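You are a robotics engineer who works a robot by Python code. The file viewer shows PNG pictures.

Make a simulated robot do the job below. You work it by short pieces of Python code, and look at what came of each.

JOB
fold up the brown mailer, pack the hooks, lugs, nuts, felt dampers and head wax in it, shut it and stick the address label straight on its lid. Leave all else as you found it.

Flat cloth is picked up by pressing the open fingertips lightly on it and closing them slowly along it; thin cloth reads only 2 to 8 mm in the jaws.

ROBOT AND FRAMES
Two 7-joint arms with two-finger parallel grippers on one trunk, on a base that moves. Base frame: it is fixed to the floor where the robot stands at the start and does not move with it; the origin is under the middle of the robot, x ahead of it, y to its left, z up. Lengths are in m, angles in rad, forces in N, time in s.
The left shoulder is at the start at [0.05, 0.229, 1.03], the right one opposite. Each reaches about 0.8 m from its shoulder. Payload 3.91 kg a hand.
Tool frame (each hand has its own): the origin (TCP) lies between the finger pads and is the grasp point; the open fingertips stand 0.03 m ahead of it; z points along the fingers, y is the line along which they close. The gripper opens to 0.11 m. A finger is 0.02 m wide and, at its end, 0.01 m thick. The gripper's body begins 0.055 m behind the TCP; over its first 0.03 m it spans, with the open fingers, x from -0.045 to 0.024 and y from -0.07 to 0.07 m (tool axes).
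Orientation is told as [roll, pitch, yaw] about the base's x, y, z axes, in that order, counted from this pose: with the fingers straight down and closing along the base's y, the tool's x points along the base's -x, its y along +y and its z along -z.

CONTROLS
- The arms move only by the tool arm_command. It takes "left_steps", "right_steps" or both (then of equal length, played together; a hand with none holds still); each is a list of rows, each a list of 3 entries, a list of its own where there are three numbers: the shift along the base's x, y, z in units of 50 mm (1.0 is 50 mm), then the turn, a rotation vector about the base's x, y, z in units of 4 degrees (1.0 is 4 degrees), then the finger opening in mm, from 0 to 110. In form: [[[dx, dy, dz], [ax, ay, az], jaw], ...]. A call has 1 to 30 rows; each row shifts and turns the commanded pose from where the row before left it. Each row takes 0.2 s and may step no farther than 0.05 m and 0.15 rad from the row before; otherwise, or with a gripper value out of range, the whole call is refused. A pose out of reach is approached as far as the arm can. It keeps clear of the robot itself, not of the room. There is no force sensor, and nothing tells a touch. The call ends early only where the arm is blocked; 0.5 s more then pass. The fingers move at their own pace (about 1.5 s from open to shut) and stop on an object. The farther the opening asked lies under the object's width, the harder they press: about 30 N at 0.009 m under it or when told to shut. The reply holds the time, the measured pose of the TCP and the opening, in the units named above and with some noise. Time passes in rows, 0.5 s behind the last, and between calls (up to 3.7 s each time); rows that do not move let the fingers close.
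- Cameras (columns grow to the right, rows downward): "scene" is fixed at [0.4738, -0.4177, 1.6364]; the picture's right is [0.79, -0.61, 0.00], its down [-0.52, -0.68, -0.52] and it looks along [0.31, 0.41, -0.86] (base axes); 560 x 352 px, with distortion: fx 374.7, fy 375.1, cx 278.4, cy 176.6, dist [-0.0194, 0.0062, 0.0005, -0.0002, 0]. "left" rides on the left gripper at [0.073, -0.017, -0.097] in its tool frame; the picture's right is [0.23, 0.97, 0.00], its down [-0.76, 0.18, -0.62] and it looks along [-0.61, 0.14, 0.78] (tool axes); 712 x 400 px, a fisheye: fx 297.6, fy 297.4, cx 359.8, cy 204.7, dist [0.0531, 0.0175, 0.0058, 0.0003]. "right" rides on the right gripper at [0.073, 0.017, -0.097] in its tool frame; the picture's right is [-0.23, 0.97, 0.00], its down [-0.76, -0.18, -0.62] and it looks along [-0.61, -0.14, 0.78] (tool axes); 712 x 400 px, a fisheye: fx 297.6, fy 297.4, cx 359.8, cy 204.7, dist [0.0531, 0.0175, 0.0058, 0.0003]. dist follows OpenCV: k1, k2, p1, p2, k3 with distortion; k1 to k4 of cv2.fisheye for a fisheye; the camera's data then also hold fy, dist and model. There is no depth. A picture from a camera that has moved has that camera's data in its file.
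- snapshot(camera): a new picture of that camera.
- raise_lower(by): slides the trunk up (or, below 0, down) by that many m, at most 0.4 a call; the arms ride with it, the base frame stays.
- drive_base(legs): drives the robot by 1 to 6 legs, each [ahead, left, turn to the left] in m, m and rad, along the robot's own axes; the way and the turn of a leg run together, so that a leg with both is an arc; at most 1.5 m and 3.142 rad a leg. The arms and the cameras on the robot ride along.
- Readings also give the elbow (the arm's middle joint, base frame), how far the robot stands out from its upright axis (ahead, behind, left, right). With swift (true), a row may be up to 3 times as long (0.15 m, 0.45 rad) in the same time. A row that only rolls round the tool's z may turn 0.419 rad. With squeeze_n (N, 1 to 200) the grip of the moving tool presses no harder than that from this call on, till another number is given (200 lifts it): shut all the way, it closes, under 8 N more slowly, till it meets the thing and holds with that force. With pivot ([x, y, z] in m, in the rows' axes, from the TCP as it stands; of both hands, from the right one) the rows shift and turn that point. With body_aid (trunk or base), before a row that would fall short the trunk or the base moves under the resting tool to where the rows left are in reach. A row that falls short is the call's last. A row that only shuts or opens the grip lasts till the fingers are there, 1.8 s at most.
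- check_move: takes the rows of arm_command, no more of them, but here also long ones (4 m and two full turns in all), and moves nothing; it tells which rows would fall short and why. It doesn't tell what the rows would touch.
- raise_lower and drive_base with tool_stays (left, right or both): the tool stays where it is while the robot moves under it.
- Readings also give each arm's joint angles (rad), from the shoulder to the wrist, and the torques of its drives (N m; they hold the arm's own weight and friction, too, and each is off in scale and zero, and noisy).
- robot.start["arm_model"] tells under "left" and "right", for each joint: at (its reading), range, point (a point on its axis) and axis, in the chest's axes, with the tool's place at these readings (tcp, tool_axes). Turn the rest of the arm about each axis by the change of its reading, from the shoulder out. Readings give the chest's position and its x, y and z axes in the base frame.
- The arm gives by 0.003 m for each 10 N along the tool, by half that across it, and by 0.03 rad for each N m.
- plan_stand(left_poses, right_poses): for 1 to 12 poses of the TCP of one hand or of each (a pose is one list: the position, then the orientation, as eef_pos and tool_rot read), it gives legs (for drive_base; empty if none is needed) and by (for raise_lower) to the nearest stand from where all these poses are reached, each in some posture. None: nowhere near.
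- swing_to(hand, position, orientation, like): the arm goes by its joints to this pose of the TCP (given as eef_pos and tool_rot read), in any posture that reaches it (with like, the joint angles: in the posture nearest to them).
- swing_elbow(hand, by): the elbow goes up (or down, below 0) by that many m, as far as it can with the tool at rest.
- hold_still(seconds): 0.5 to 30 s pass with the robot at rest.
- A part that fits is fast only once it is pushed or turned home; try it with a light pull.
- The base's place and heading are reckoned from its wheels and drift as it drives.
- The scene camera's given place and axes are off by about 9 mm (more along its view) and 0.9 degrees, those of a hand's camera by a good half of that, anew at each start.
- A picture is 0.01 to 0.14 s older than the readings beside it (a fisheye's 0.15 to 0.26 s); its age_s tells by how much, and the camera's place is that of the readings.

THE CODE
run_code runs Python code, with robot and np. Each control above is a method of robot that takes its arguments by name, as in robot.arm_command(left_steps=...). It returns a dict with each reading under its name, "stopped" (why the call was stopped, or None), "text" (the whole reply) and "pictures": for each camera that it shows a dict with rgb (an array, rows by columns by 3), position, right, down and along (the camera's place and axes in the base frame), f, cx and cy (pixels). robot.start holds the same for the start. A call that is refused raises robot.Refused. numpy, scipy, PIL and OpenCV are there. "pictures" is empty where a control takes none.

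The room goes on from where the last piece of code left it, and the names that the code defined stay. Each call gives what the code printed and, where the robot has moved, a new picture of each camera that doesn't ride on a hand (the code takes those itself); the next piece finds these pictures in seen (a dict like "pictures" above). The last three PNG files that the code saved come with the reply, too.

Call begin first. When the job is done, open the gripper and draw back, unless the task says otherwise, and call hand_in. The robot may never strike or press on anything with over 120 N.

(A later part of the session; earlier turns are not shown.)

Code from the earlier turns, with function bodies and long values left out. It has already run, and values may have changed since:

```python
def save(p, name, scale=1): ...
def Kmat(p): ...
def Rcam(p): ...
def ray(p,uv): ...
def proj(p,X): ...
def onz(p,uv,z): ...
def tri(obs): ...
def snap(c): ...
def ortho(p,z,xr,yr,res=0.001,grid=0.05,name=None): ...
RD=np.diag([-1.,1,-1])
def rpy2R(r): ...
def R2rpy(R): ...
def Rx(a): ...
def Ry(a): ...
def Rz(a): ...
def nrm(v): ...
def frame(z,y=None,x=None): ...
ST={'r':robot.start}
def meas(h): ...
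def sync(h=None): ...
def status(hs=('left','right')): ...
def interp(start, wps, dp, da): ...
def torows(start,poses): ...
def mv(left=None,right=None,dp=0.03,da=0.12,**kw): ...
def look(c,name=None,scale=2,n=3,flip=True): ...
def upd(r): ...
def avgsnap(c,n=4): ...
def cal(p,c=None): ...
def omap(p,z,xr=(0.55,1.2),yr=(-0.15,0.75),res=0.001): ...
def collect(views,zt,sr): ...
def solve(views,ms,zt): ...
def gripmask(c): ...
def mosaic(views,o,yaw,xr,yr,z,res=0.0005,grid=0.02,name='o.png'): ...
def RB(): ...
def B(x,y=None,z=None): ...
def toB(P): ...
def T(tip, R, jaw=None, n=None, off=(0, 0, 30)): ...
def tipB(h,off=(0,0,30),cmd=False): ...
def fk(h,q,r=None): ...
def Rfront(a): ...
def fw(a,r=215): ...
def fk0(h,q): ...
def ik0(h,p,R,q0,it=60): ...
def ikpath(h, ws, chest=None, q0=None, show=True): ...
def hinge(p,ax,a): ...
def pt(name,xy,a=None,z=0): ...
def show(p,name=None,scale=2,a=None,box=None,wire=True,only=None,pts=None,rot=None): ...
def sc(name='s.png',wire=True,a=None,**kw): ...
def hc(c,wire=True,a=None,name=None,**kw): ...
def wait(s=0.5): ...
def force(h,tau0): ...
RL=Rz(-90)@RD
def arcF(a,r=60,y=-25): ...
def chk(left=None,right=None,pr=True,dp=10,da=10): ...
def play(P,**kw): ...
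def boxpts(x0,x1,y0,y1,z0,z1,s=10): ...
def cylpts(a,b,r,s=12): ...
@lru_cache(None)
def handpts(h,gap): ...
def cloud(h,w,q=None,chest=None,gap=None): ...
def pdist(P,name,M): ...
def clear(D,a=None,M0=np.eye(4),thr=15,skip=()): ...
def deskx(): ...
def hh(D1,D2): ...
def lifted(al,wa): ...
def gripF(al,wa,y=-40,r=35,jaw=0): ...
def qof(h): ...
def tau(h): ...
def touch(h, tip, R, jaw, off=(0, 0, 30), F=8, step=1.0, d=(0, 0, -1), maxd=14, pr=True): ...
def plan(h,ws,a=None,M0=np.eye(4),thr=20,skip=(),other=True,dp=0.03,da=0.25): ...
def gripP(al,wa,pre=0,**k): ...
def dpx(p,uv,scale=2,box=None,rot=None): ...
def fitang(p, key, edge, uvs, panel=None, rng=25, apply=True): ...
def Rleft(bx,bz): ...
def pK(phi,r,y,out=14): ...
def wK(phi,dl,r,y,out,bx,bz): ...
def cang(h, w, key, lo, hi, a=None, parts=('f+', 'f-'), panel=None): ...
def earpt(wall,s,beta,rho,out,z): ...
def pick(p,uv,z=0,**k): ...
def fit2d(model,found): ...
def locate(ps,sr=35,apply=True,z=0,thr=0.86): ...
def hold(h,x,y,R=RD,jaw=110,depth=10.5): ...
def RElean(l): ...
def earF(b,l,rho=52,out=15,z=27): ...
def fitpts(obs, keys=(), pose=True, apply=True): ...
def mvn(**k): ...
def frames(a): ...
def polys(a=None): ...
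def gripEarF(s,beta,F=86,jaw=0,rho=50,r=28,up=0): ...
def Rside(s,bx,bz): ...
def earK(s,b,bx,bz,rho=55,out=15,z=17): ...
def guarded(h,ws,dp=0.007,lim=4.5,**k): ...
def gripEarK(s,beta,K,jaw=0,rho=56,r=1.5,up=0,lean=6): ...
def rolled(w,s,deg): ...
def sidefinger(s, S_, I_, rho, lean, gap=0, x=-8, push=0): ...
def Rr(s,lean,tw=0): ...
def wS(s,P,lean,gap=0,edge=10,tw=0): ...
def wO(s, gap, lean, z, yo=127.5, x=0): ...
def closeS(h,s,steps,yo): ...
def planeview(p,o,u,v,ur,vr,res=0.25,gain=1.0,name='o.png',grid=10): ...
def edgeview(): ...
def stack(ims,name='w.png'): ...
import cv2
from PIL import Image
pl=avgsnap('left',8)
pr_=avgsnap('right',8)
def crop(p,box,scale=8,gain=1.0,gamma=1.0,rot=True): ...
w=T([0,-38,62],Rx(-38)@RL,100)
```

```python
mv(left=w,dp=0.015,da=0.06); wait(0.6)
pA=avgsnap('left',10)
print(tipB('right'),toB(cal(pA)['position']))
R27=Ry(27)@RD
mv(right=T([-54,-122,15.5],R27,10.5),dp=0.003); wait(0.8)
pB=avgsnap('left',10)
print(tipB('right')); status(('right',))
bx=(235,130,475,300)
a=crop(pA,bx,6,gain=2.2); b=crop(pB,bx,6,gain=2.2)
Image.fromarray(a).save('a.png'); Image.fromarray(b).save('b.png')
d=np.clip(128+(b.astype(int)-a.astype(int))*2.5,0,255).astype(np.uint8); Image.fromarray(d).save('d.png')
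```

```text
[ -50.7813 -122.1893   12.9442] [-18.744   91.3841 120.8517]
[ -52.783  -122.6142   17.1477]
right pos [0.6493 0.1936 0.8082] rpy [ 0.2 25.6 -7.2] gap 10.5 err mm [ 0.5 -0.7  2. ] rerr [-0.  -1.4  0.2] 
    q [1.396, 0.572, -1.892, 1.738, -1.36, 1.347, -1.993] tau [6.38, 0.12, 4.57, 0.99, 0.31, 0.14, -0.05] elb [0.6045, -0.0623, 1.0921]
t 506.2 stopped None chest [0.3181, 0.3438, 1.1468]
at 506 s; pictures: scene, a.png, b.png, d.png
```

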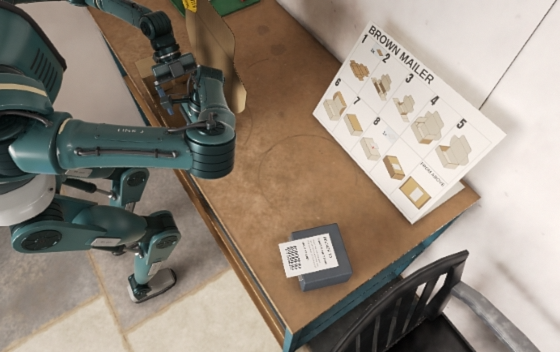

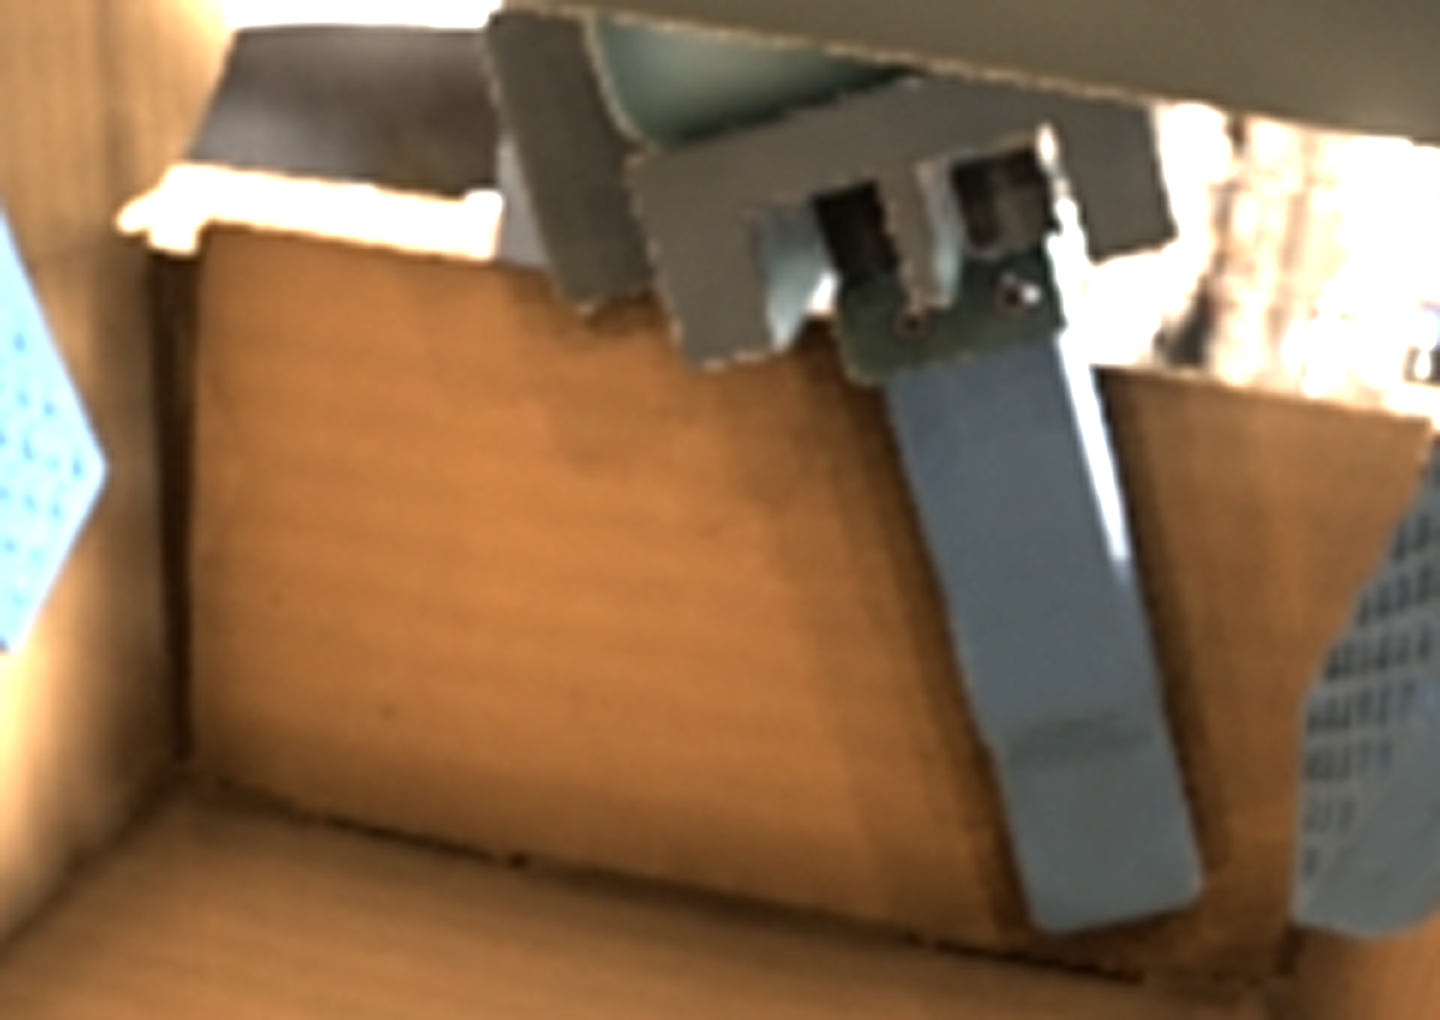

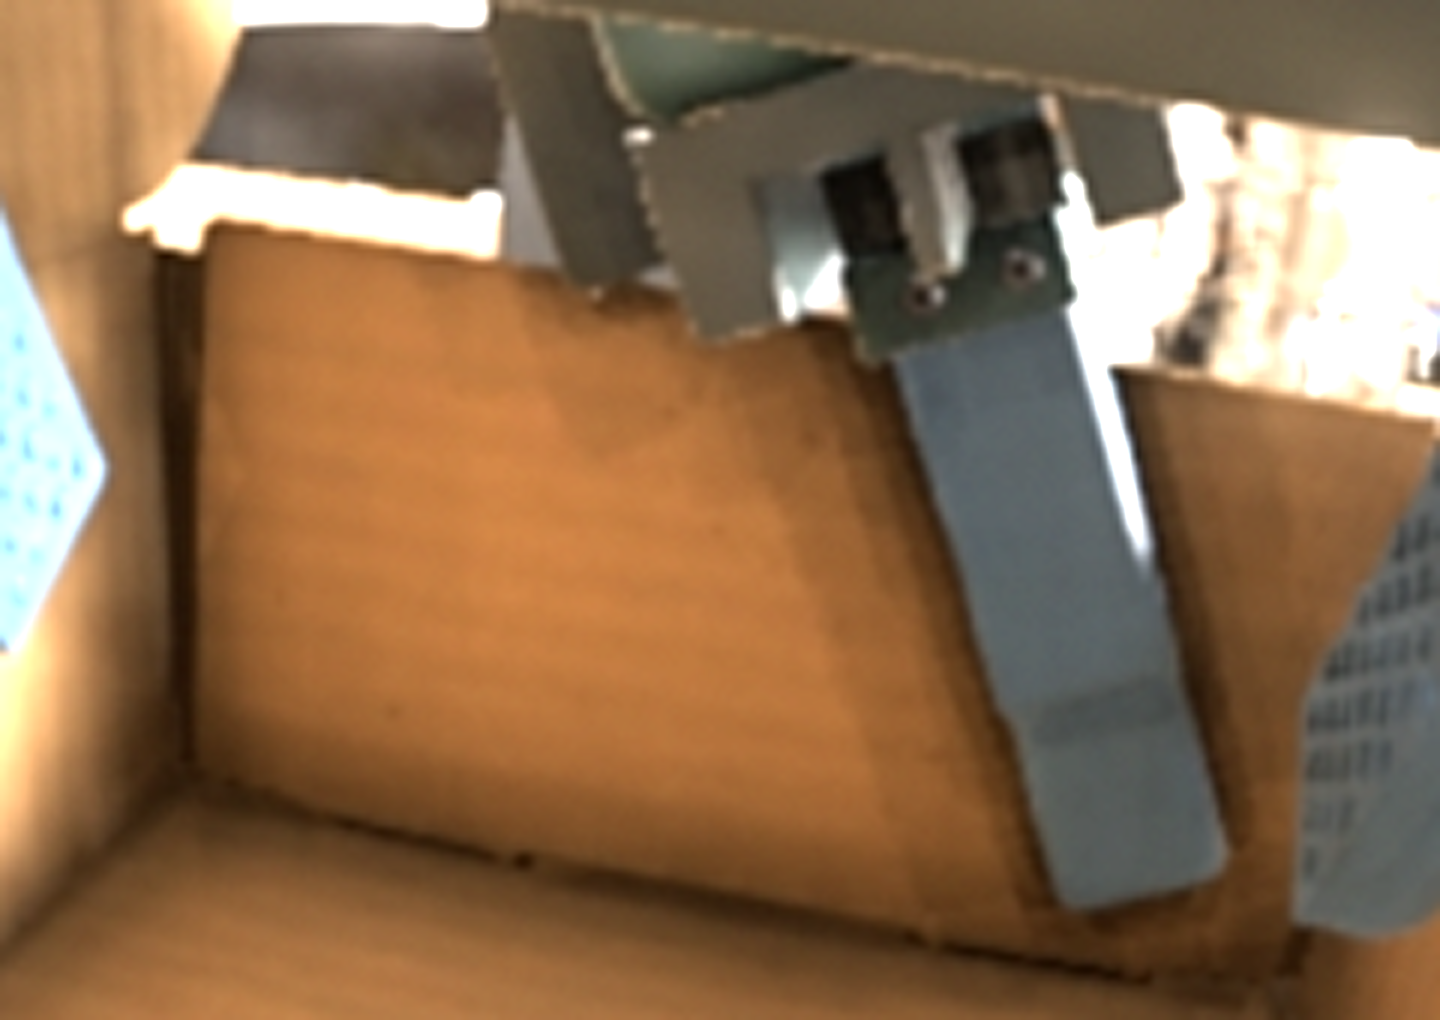

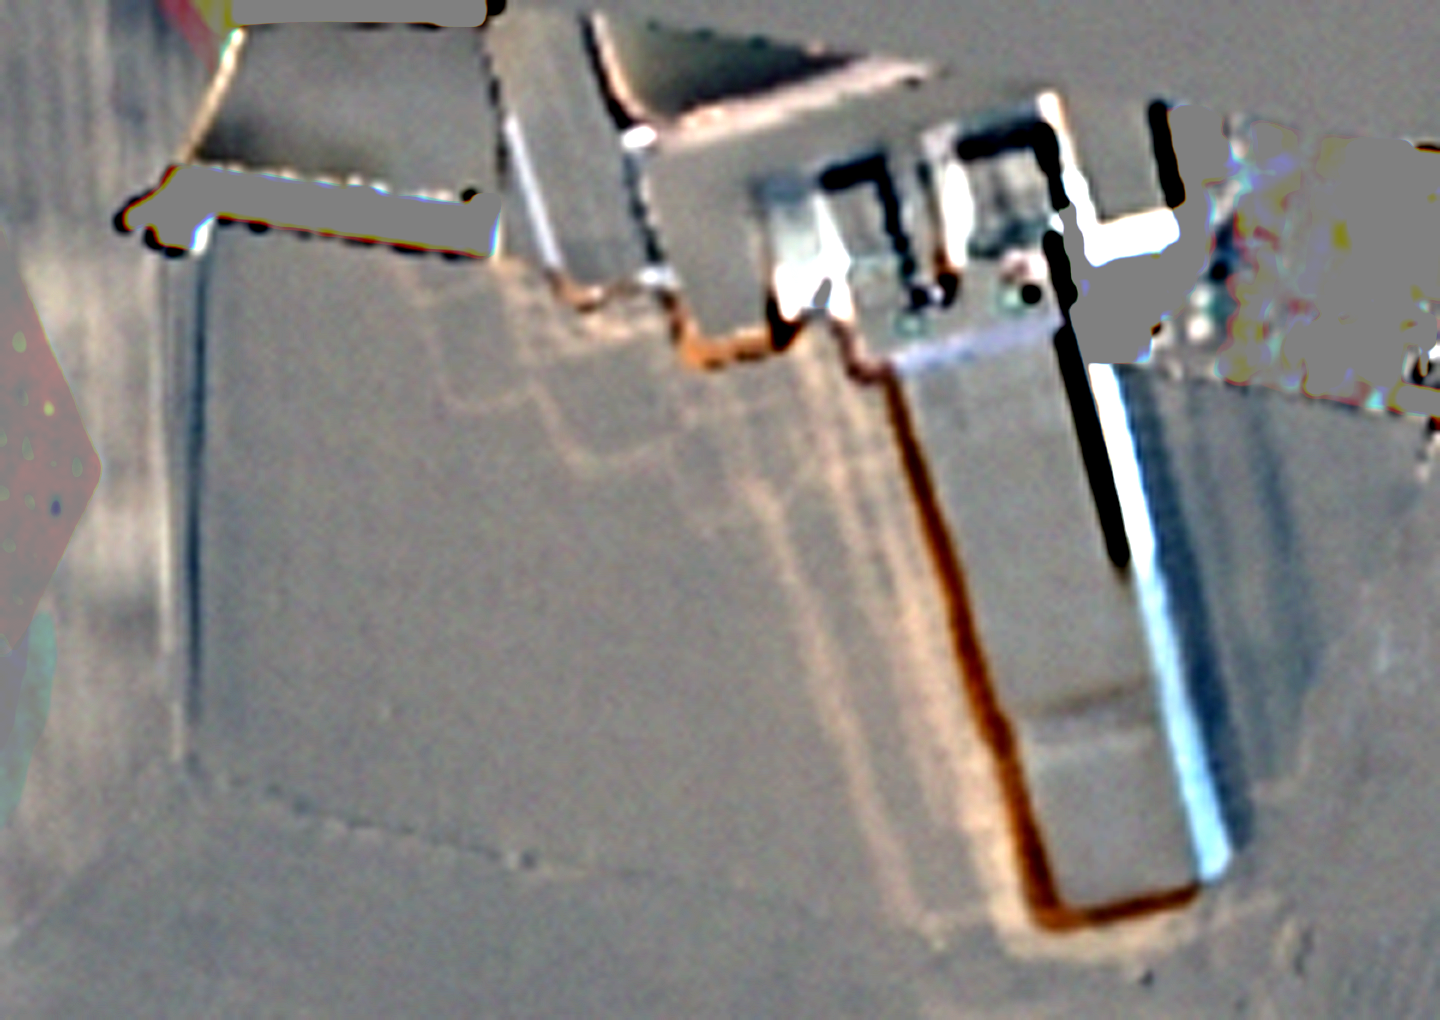

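```python
mv(right=T([-54,-122,22],R27,10.5),dp=0.003); wait(0.8)
pC=avgsnap('left',10)
print(tipB('right')); status(('right',))
def flow(p0,p1,box,rot=True):
    a=np.asarray(p0['rgb']).astype(np.float32).mean(2); b=np.asarray(p1['rgb']).astype(np.float32).mean(2)
    if rot: a=a[::-1,::-1]; b=b[::-1,::-1]
    x0,y0,x1,y1=box
    A=np.ascontiguousarray(a[y0:y1,x0:x1]); 
    M=np.array([[1,0,x0],[0,1,y0]],np.float32)
    try:
        cc,M=cv2.findTransformECC(A,np.ascontiguousarray(b),M,cv2.MOTION_TRANSLATION,(3,100,1e-6),None,1)
        return np.round([M[0,2]-x0,M[1,2]-y0,cc],2)
    except Exception as e: return None
for nm,box in [('topfar',(266,160,300,176)),('slotfar',(285,262,328,280)),('backwall',(250,172,266,250))]:
    print(nm,flow(pA,pB,box),flow(pA,pC,box))
c=crop(pC,bx,6,gain=2.2); Image.fromarray(c).save('b.png')
d=np.clip(128+(c.astype(int)-a.astype(int))*2.5,0,255).astype(np.uint8); Image.fromarray(d).save('d.png')
```

```text
[ -55.2423 -120.8336   20.3989]
right pos [0.6476 0.1956 0.8112] rpy [ 0.1 26.7 -7.4] gap 10.5 err mm [-1.2  1.3 -1.5] rerr [ 0.1 -0.3  0. ] 
    q [1.398, 0.572, -1.887, 1.735, -1.339, 1.363, -1.998] tau [8.07, 0.53, 6.62, 2.03, 0.41, 0.19, -0.03] elb [0.6019, -0.0605, 1.094]
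t 507.9 stopped None chest [0.3185, 0.3437, 1.1468]
topfar [ 0.89 -0.12  1.  ] [ 1.98 -0.48  0.98]
slotfar [0.92 0.14 0.99] [ 2.71 -0.94  0.99]
backwall [ 0.24 -0.28  0.98] [ 0.11 -1.05  0.89]
at 508 s; pictures: scene, b.png, d.png
```

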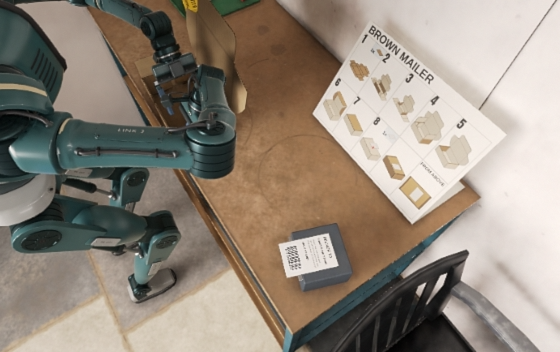

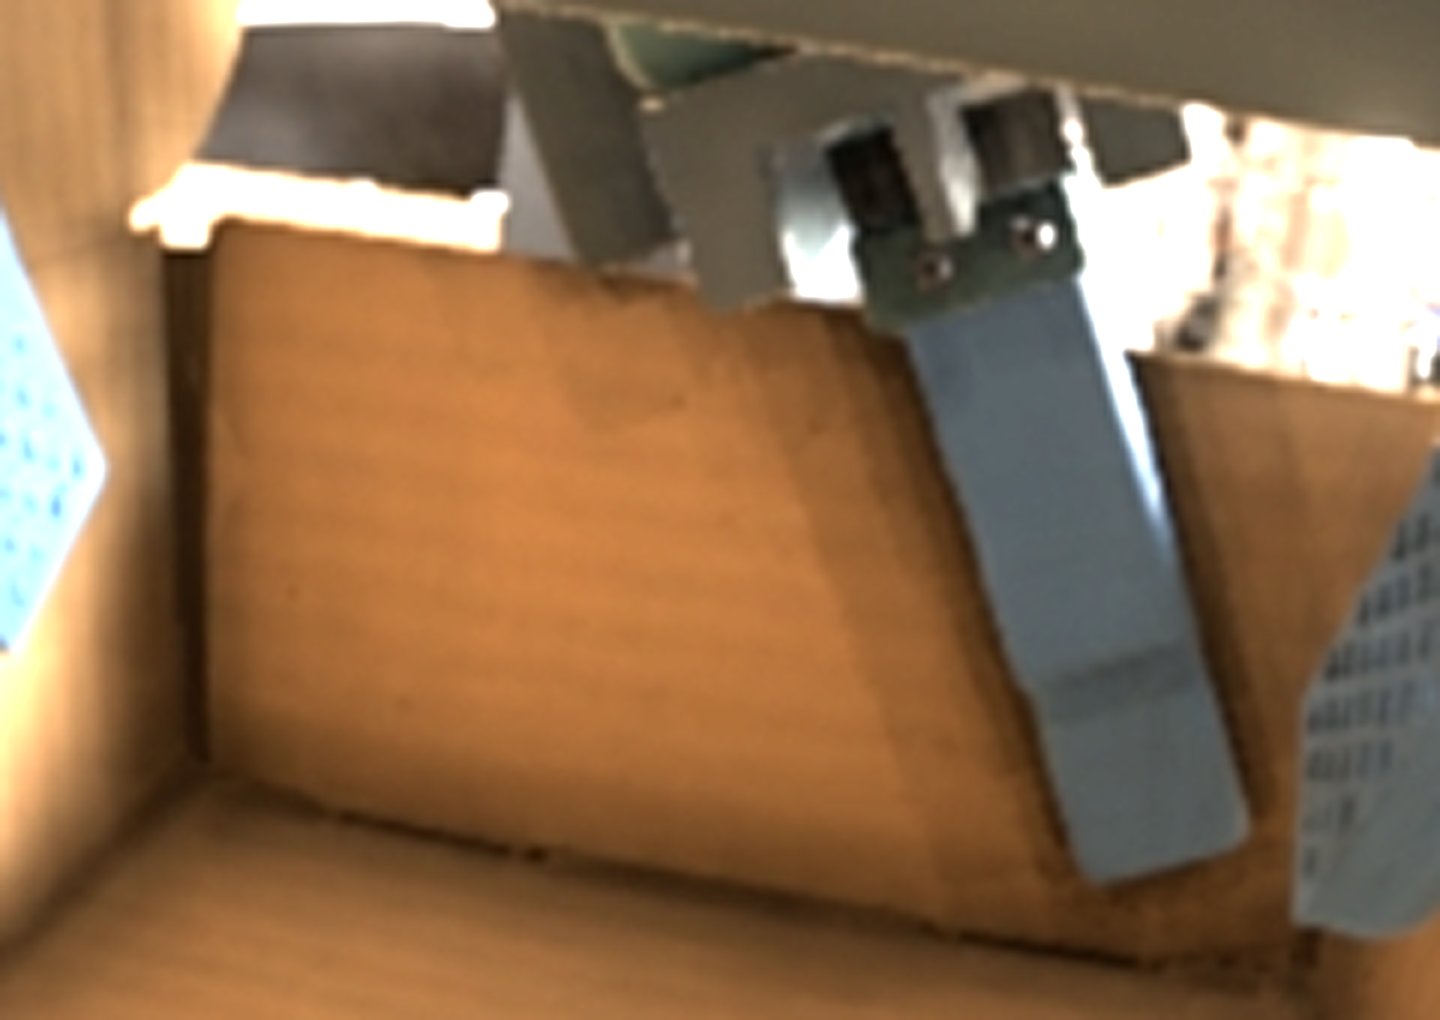

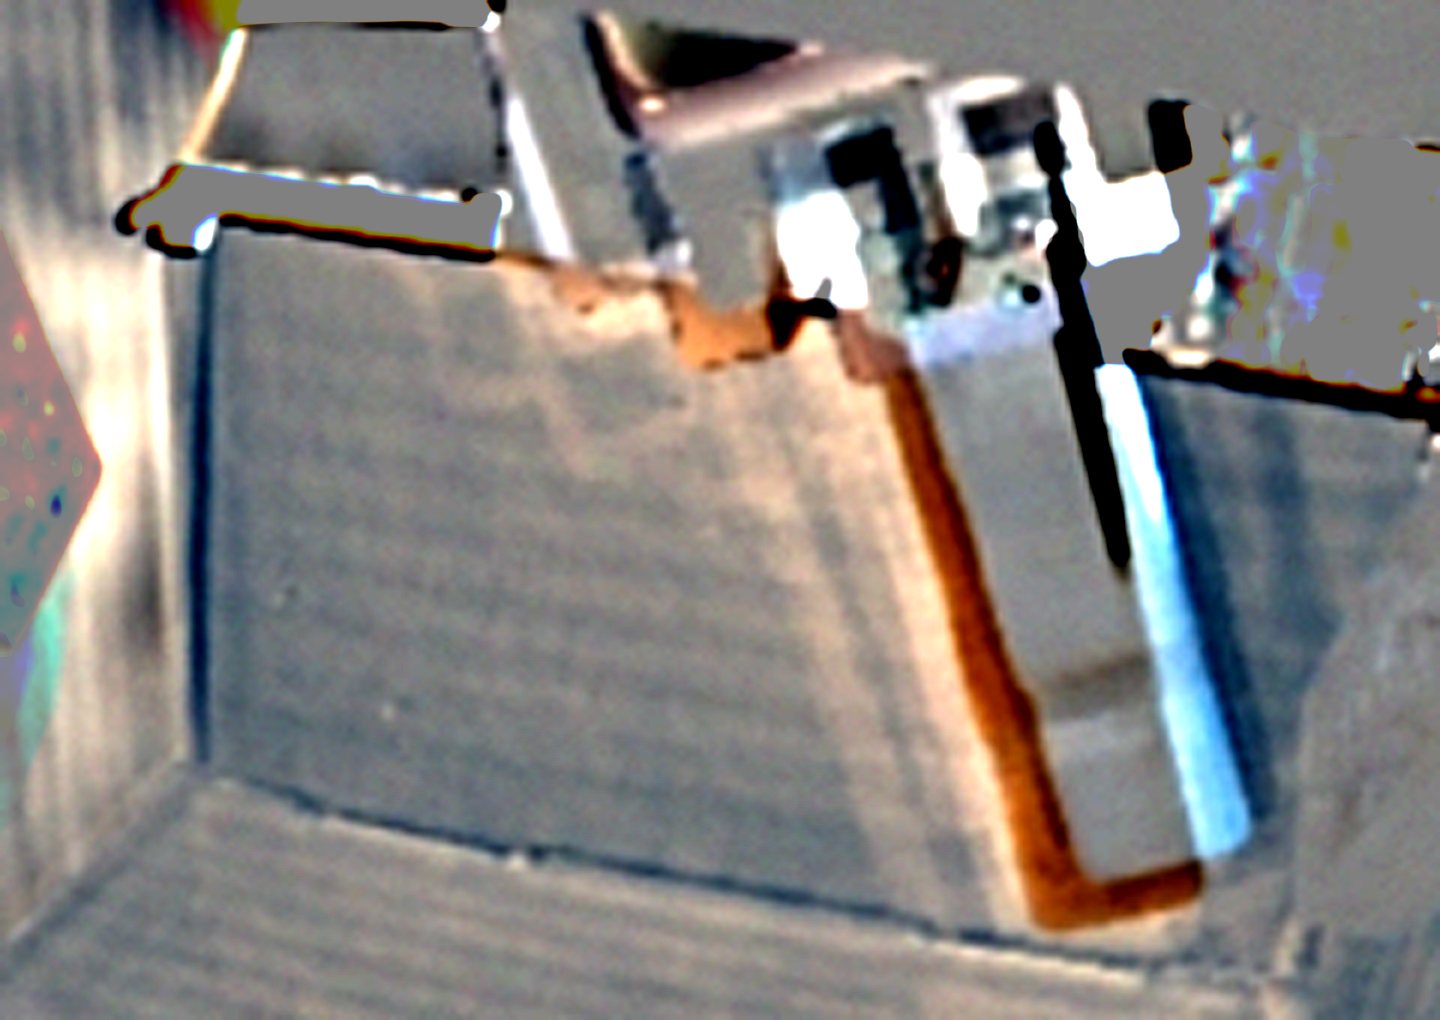

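```python
mv(right=T([-54,-122,18.5],R27,10.5),dp=0.003); wait(0.6)
ims=[];ims2=[];PP=[]
for g in [10.5,13.6,16.7,20]:
    if g>10.6: mv(right=T([-54,-122,18.5],R27,g)); wait(0.8)
    p=avgsnap('left',8); q=avgsnap('right',4); PP.append((p,q))
    print(g,tipB('right'),ST['r'].get('right_opening',None) if isinstance(ST['r'],dict) else None)
    ims.append(np.hstack([crop(p,(250,155,310,190),9,gain=2.0),crop(p,(262,255,362,290),9,gain=3)]))
    ims2.append(crop(q,(320,125,450,320),3,gain=2.2,gamma=0.8))
Image.fromarray(np.vstack(ims)).save('a.png'); Image.fromarray(np.hstack(ims2)).save('b.png')
status(('right',))
```

```text
10.5 [ -52.0072 -121.4612   18.5786] None
13.6 [ -51.7104 -121.0063   18.2662] None
16.7 [ -51.7105 -121.2683   18.5789] None
20 [ -53.4027 -121.0855   18.5053] None
right pos [0.6492 0.1951 0.8094] rpy [ 0.2 26.3 -7.3] gap 19.8 err mm [0.4 0.8 0.2] rerr [ 0.1 -0.7  0.1] 
    q [1.395, 0.571, -1.887, 1.735, -1.349, 1.356, -1.997] tau [7.49, 0.08, 5.61, 1.23, 0.26, 0.08, -0.07] elb [0.6013, -0.0594, 1.0916]
t 513.4 stopped None chest [0.3183, 0.3438, 1.1468]
at 513 s; pictures: scene, a.png, b.png
```

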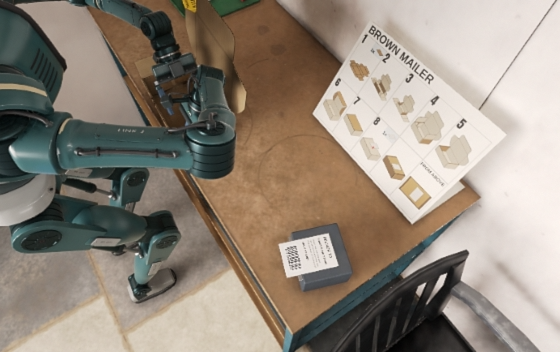

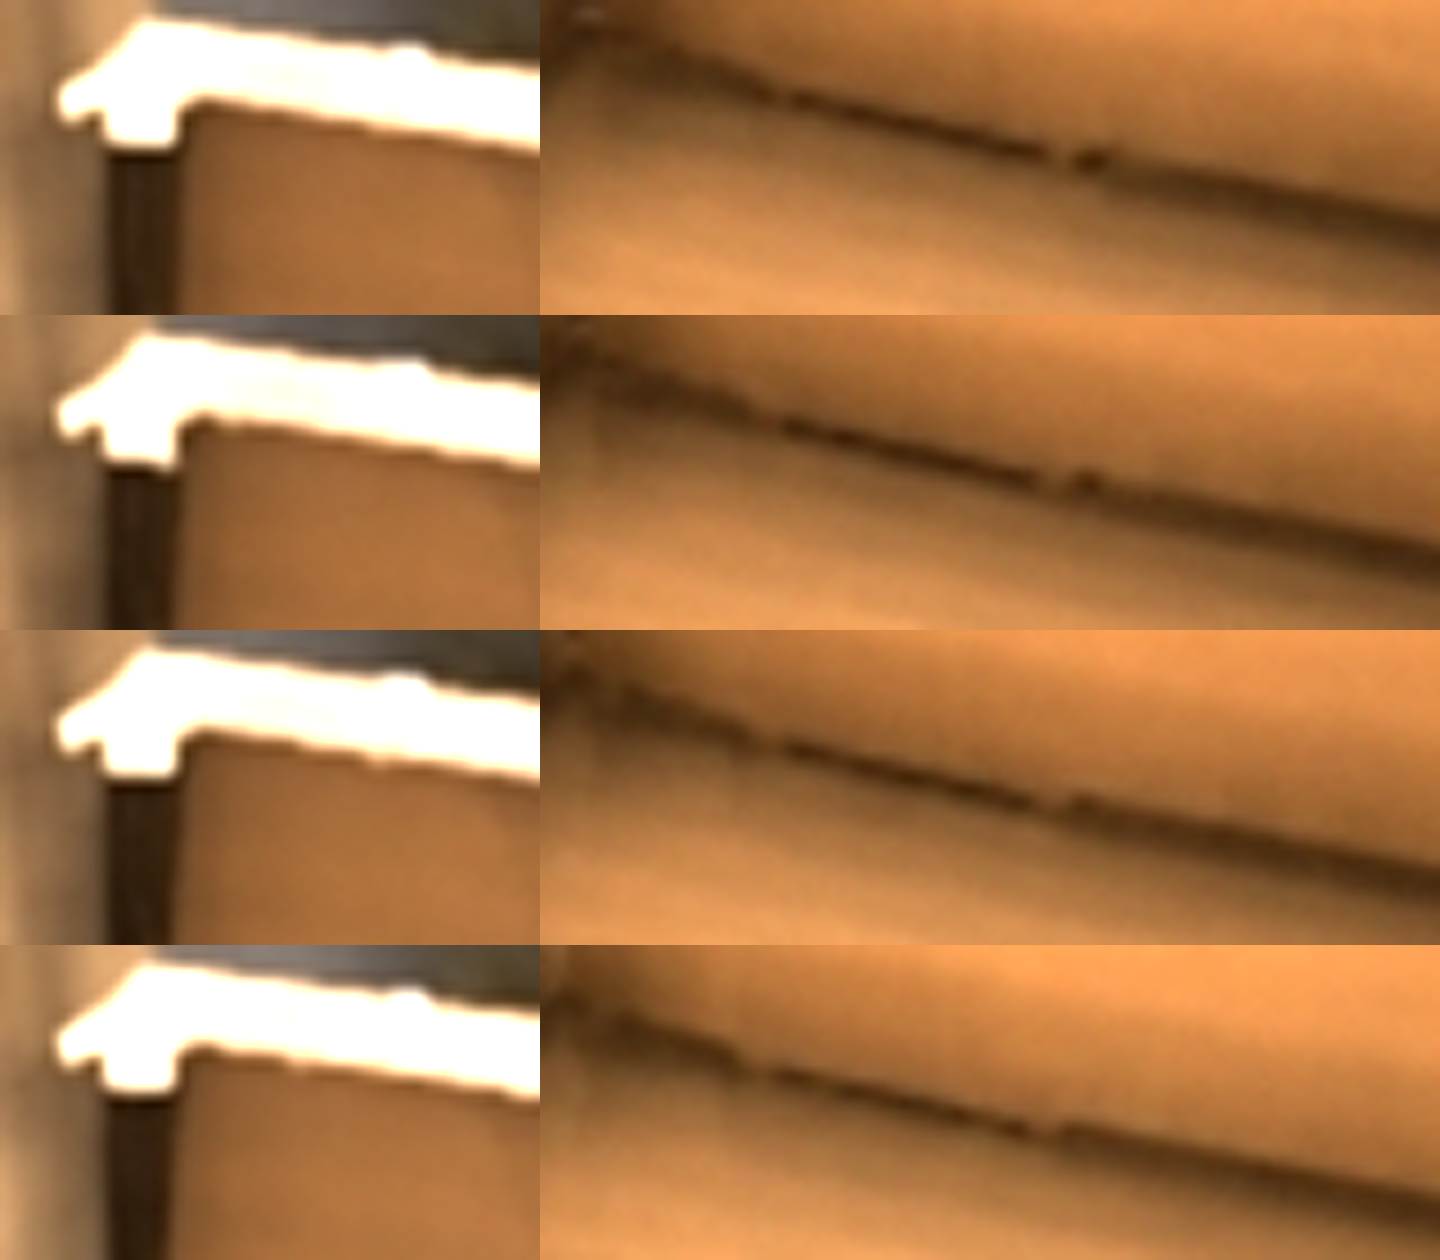

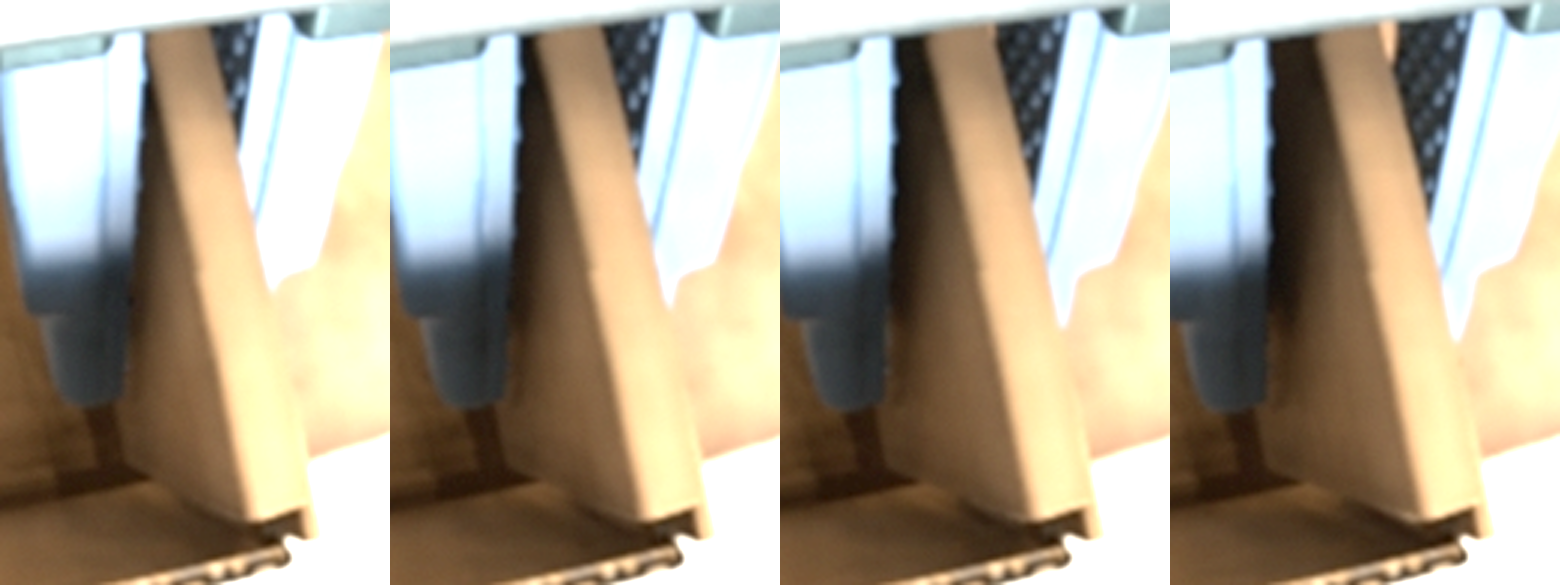

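```python
mv(right=T([-54,-121.5,19],R27,0),squeeze_n=2.5); wait(1.5)
status(('right',))
t0=tau('right')
ims=[];PP=[]
for z in [19,13,7,1]:
    if z<19: mv(right=T([-54,-121.5,z],R27,0),dp=0.002); wait(0.6)
    p=avgsnap('left',8); PP.append(p)
    print(z,tipB('right'),np.round(force('right',t0),1), flow(PP[0],p,(274,160,300,176)),flow(PP[0],p,(258,163,270,182)),flow(PP[0],p,(285,262,328,280)))
    ims.append(np.hstack([crop(p,(250,155,390,195),6,gain=2.0),crop(p,(262,252,362,292),6,gain=3)]))
Image.fromarray(np.vstack(ims)).save('a.png')
status(('right',))
```

```text
right pos [0.6494 0.195  0.8095] rpy [ 0.5 26.2 -7.3] gap 12.5 err mm [ 0.5  0.2 -0.2] rerr [ 0.3 -0.8  0.1] 
    q [1.401, 0.571, -1.901, 1.731, -1.34, 1.344, -2.005] tau [7.47, 0.4, 5.22, 0.69, 0.26, 0.35, 0.07] elb [0.6029, -0.0615, 1.0962]
t 515.9 stopped None chest [0.3182, 0.3437, 1.1479]
19 [ -53.1648 -121.0516   18.5927] [0. 0. 0.] [0. 0. 1.] [0. 0. 1.] [0. 0. 1.]
13 [ -51.6417 -121.8114   16.8875] [ 1.   0.9 -9.4] [-0.11  0.07  1.  ] [-0.69  0.05  1.  ] [-0.48 -0.06  1.  ]
7 [ -50.4819 -120.7066   14.3072] [  1.3   2.5 -17.5] [0.05 0.6  0.99] [-1.09  0.53  1.  ] [-1.08  0.31  0.99]
1 [ -49.0496 -120.1631   11.5875] [  2.    3.4 -24.3] [0.16 0.93 0.99] [-1.72  0.76  1.  ] [-1.41  0.42  0.99]
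right pos [0.6523 0.1955 0.8031] rpy [ 0.5 23.5 -7.2] gap 12.8 err mm [ 3.4  0.7 11.4] rerr [ 0.  -3.5  0.2] 
    q [1.396, 0.572, -1.908, 1.747, -1.396, 1.311, -1.983] tau [1.86, -0.69, -0.79, -2.03, -0.23, -1.34, -0.02] elb [0.604, -0.0587, 1.0965]
t 520.7 stopped None chest [0.3165, 0.3431, 1.1498]
at 521 s; pictures: scene, a.png
```

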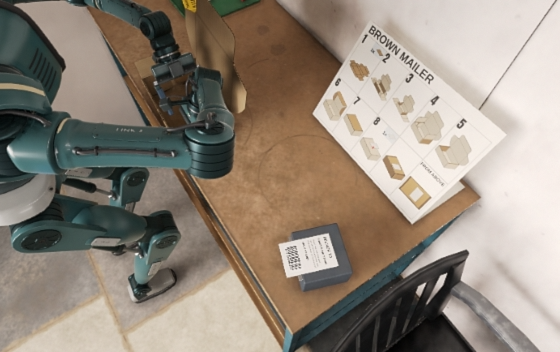

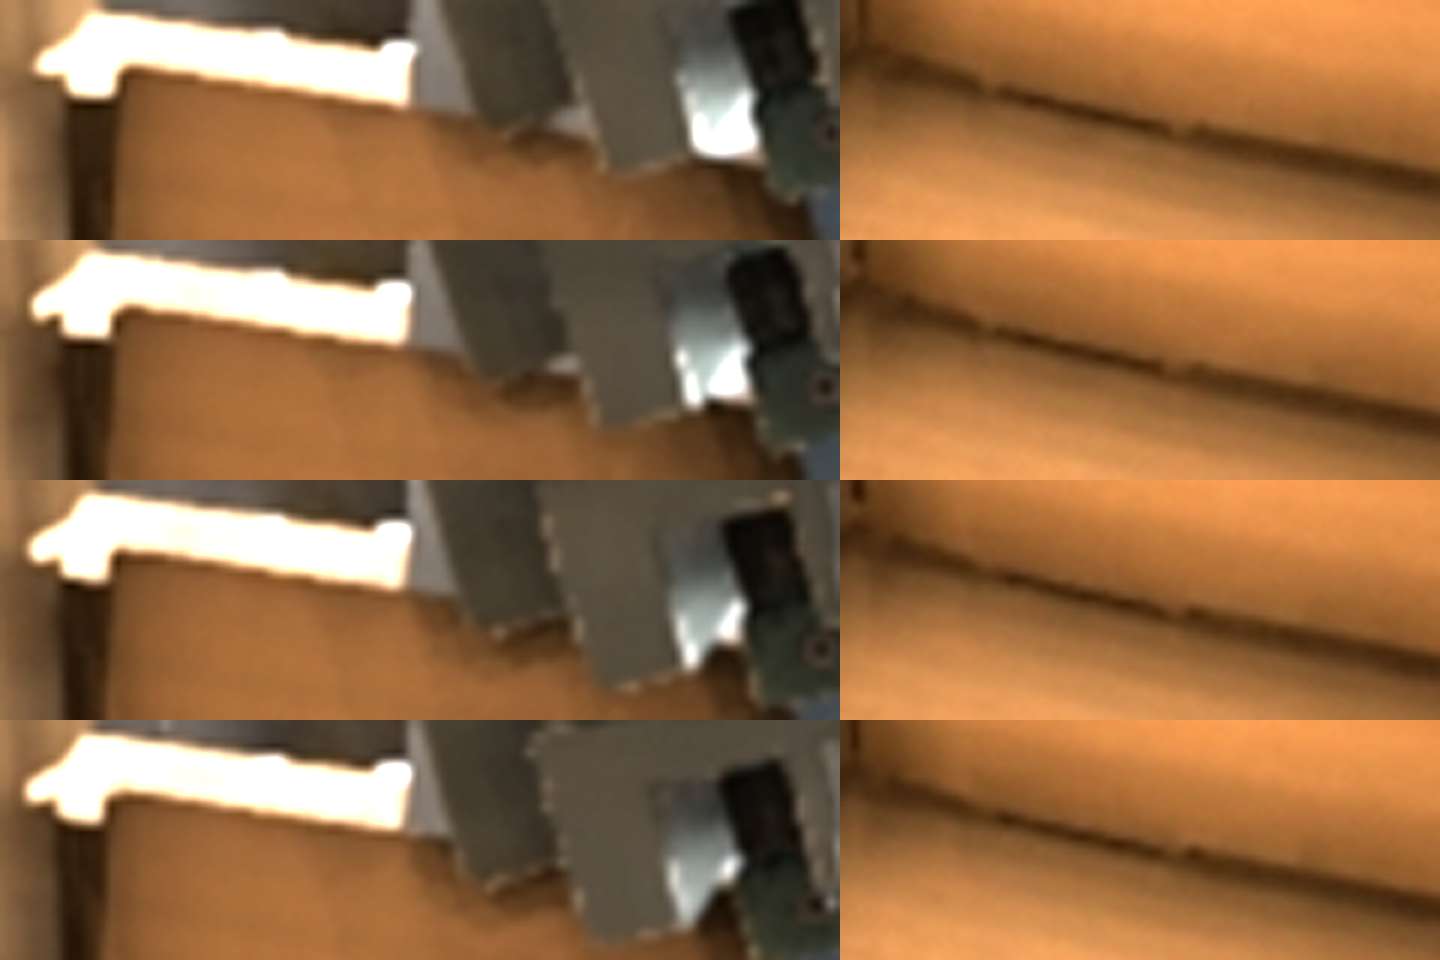

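```python
mv(right=T([-54,-121.5,21],R27,0),dp=0.004)
mv(right=T([-54,-121.5,21],R27,45),squeeze_n=30); wait(0.5)
p1=hc('left',wire=False,name='l.png')
mv(left=T([-10,10,150],Rx(-30)@RL,100),dp=0.025)
mv(right=[T([-40,-121.5,60],Ry(20)@RD,45),T([-20,-121.5,115],Ry(10)@RD,45)],dp=0.02)
for ph,tip in [(60,[20,-138,100]),(50,[30,-138,95]),(60,[40,-138,100]),(70,[40,-138,120])]:
    print(ph); plan('right',[T([-10,-130,125],Ry(-20)@RD,100),T(tip,Ry(-ph)@RD,100)],thr=15)
p2=hc('left',wire=False,name='l2.png'); p3=hc('right',wire=False,name='r.png')
```

```text
60
4 [  11. -135.  107.] ik 0.000 mg 0.07 {} 
5 [  20. -138.  100.] ik 0.013 mg 0.00 {} 
right hand would fall short: row 2 (row 2: joint 3, 5 at its end (1 is at the shoulder); short by 0.005 m and 0.07 rad; another posture of the arm reaches the last pose; with body_aid the robot looks for a place from which the rows are in reach)
50
5 [  30. -138.   95.] ik 0.007 mg 0.00 {} 
every row is in reach
60
4 [  24. -135.  107.] ik 0.000 mg 0.07 {} 
5 [  40. -138.  100.] ik 0.013 mg 0.00 {} 
right hand would fall short: row 2 (row 2: joint 3, 5 at its end (1 is at the shoulder); short by 0.006 m and 0.07 rad; another posture of the arm reaches the last pose; with body_aid the robot looks for a place from which the rows are in reach)
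70
4 [  17. -134.  121.] ik 0.000 mg 0.07 {} 
5 [  29. -136.  120.] ik 0.006 mg 0.00 {} 
6 [  40. -138.  120.] ik 0.038 mg 0.00 {'cam:F': 14} 
right hand would fall short: row 2 (row 2: joint 3, 5 at its end (1 is at the shoulder); short by 0.01 m and 0.175 rad; another posture of the arm reaches the last pose; with body_aid the robot looks for a place from which the rows are in reach)
at 527 s; pictures: scene, l.png, l2.png, r.png
```

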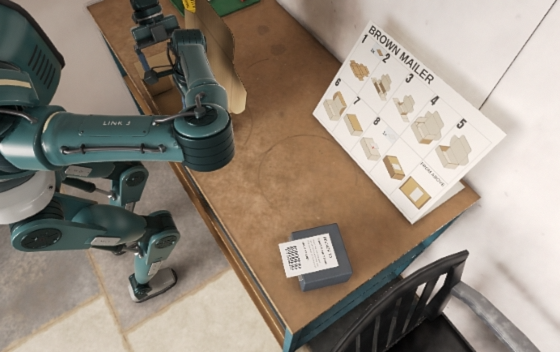

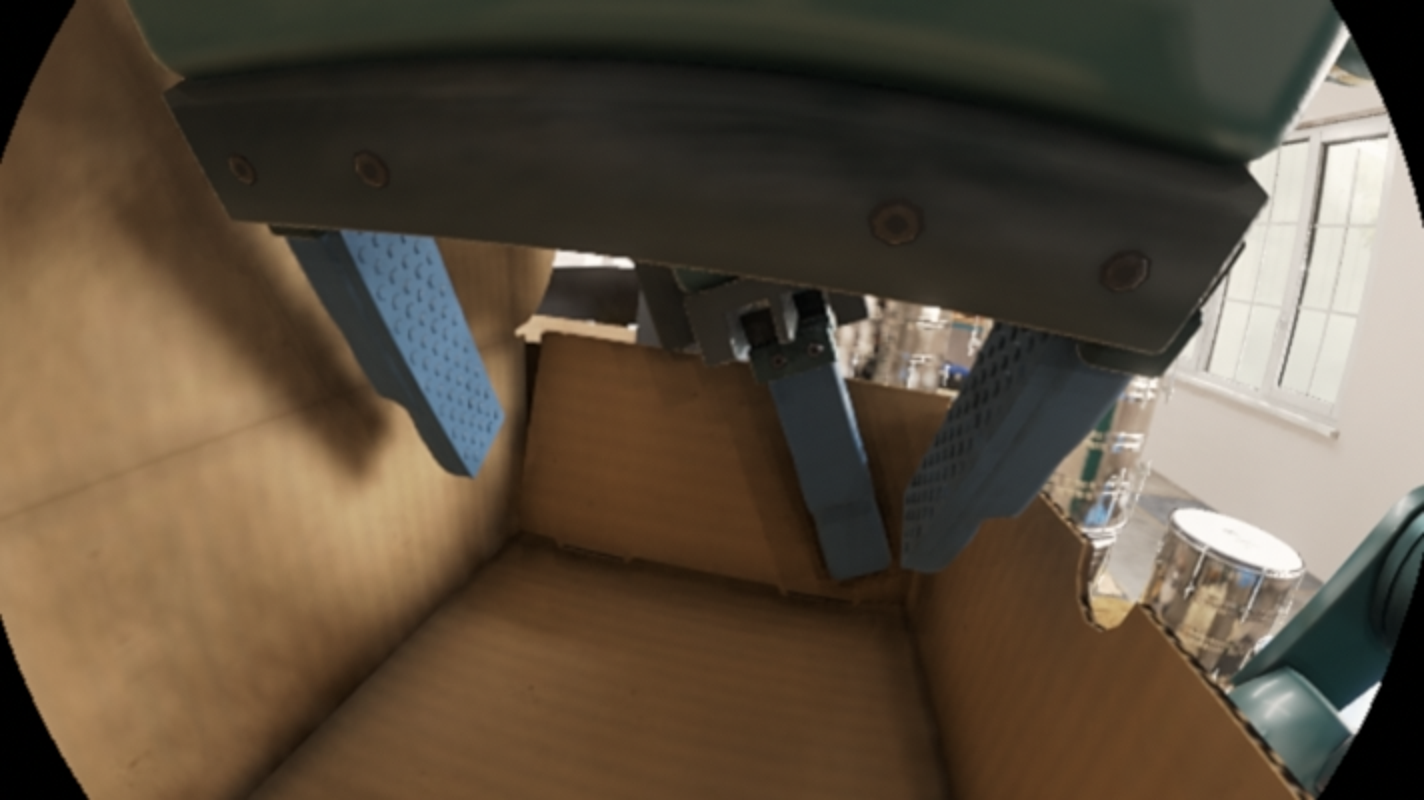

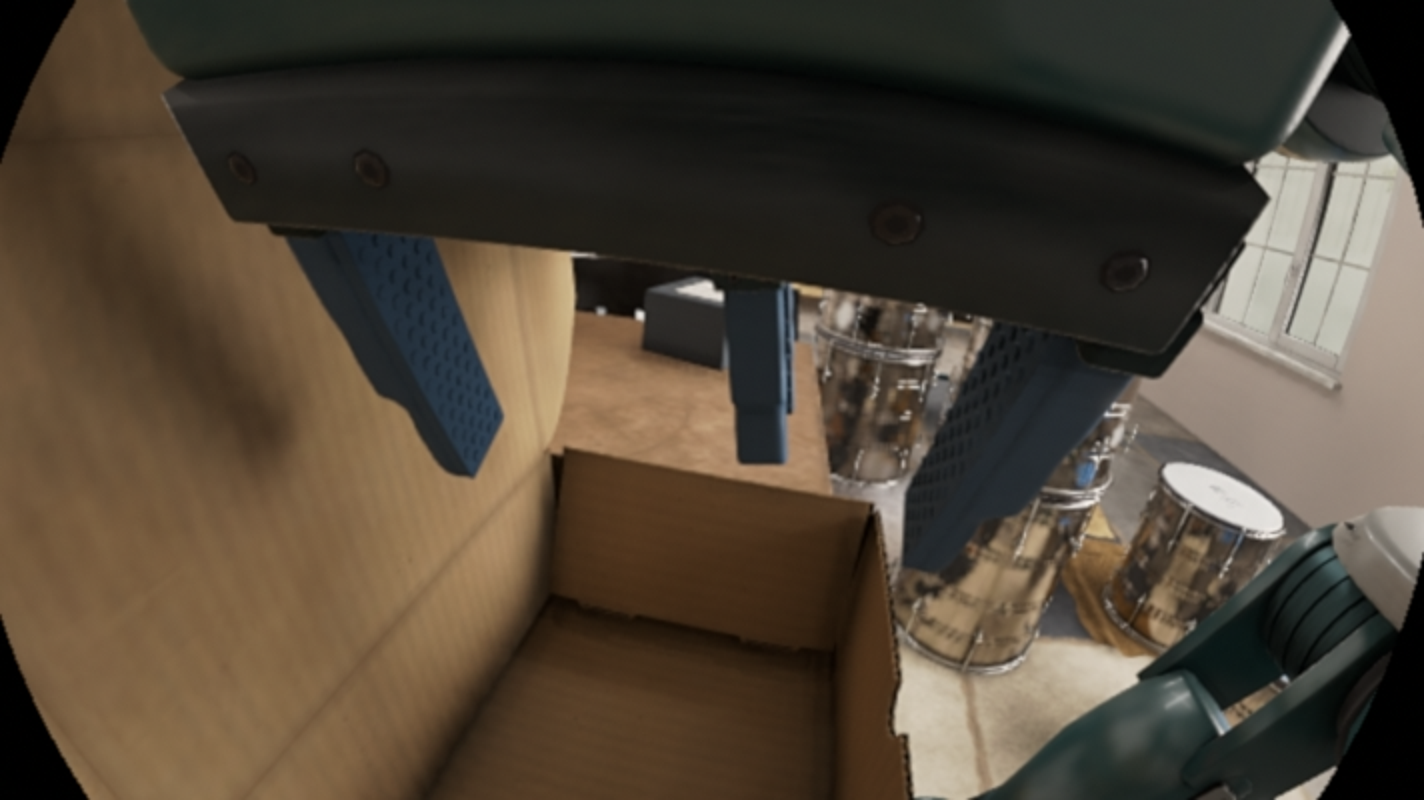

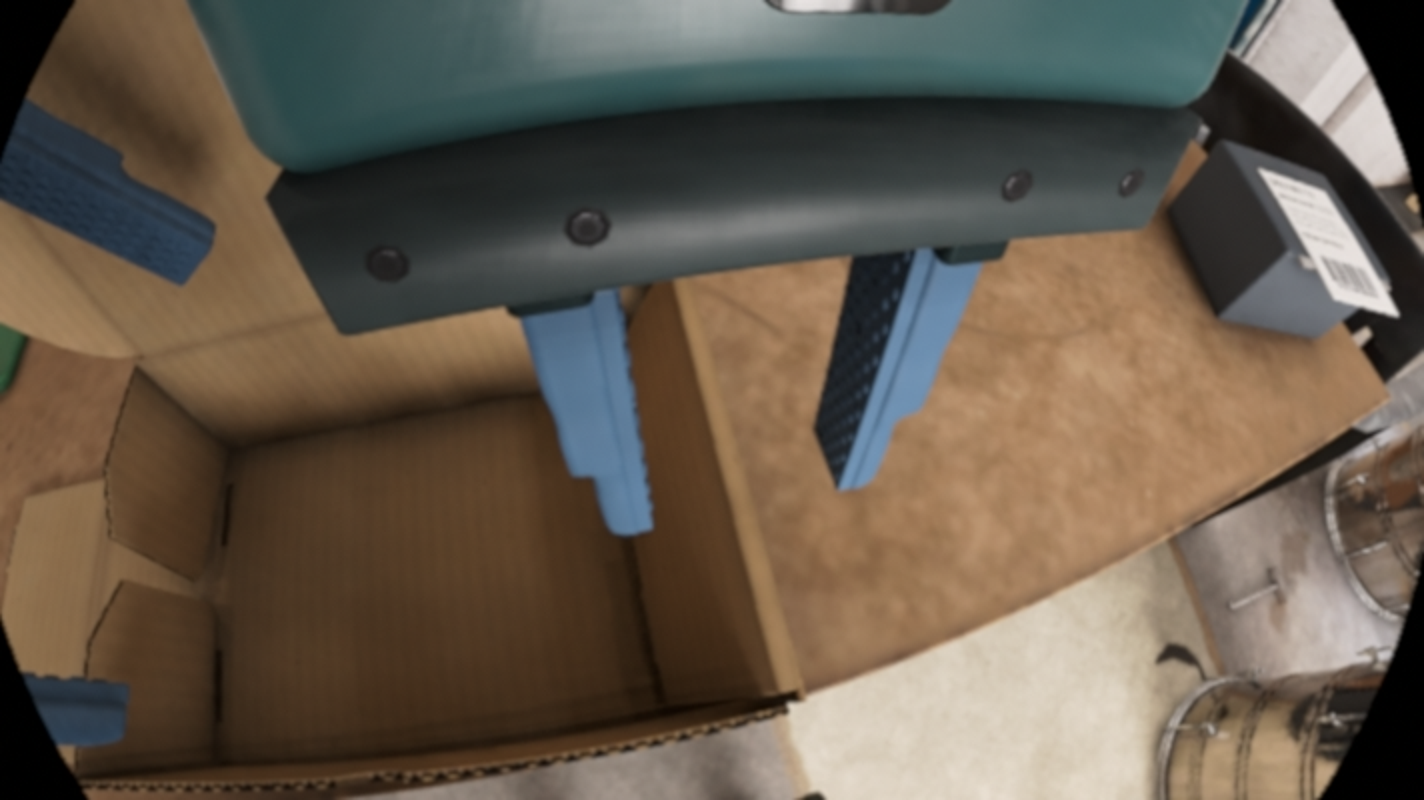

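```python
ws=[T([-10,-130,125],Ry(-20)@RD,100),T([22,-140,100],Ry(-47)@RD,100),T([20,-140,62],Ry(-47)@RD,100)]
plan('right',ws,thr=20)
```

```text
4 [  22. -140.  100.] ik 0.000 mg 0.03 {} 
5 [  21. -140.   81.] ik 0.006 mg 0.00 {} 
6 [  20. -140.   62.] ik 0.015 mg 0.00 {} 
every row is in reach
at 527 s; pictures: scene
```

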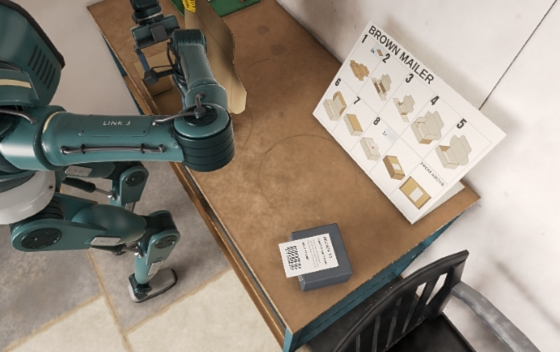

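```python
mv(right=ws[:2],dp=0.025,da=0.1); wait(0.5)
e1=avgsnap('right',6); show(e1,'r.png',wire=False,rot=True) if False else hc('right',wire=False,name='r.png')
mv(right=T([20,-140,68],Ry(-47)@RD,100),dp=0.01); wait(0.5)
e2=avgsnap('right',6); hc('right',wire=False,name='r2.png')
print(toB(cal(e1)['position']),toB(cal(e2)['position'])); status(('right',))
```

```text
[-124.1026 -115.9427  134.8145] [-125.2083 -115.2864  101.7244]
right pos [0.6844 0.1718 0.8514] rpy [  0.1 -47.   -7.4] gap 100.2 err mm [-0.2  0.4 -1.1] rerr [ 0.1 -0.   0.2] 
    q [1.628, 0.503, -2.382, 2.354, -2.859, 1.492, -0.85] tau [6.76, 0.34, 4.94, 2.25, -0.39, 0.49, 0.08] elb [0.6164, -0.0492, 1.1486]
t 532.6 stopped None chest [0.3175, 0.3438, 1.1494]
at 533 s; pictures: scene, r.png, r2.png
```

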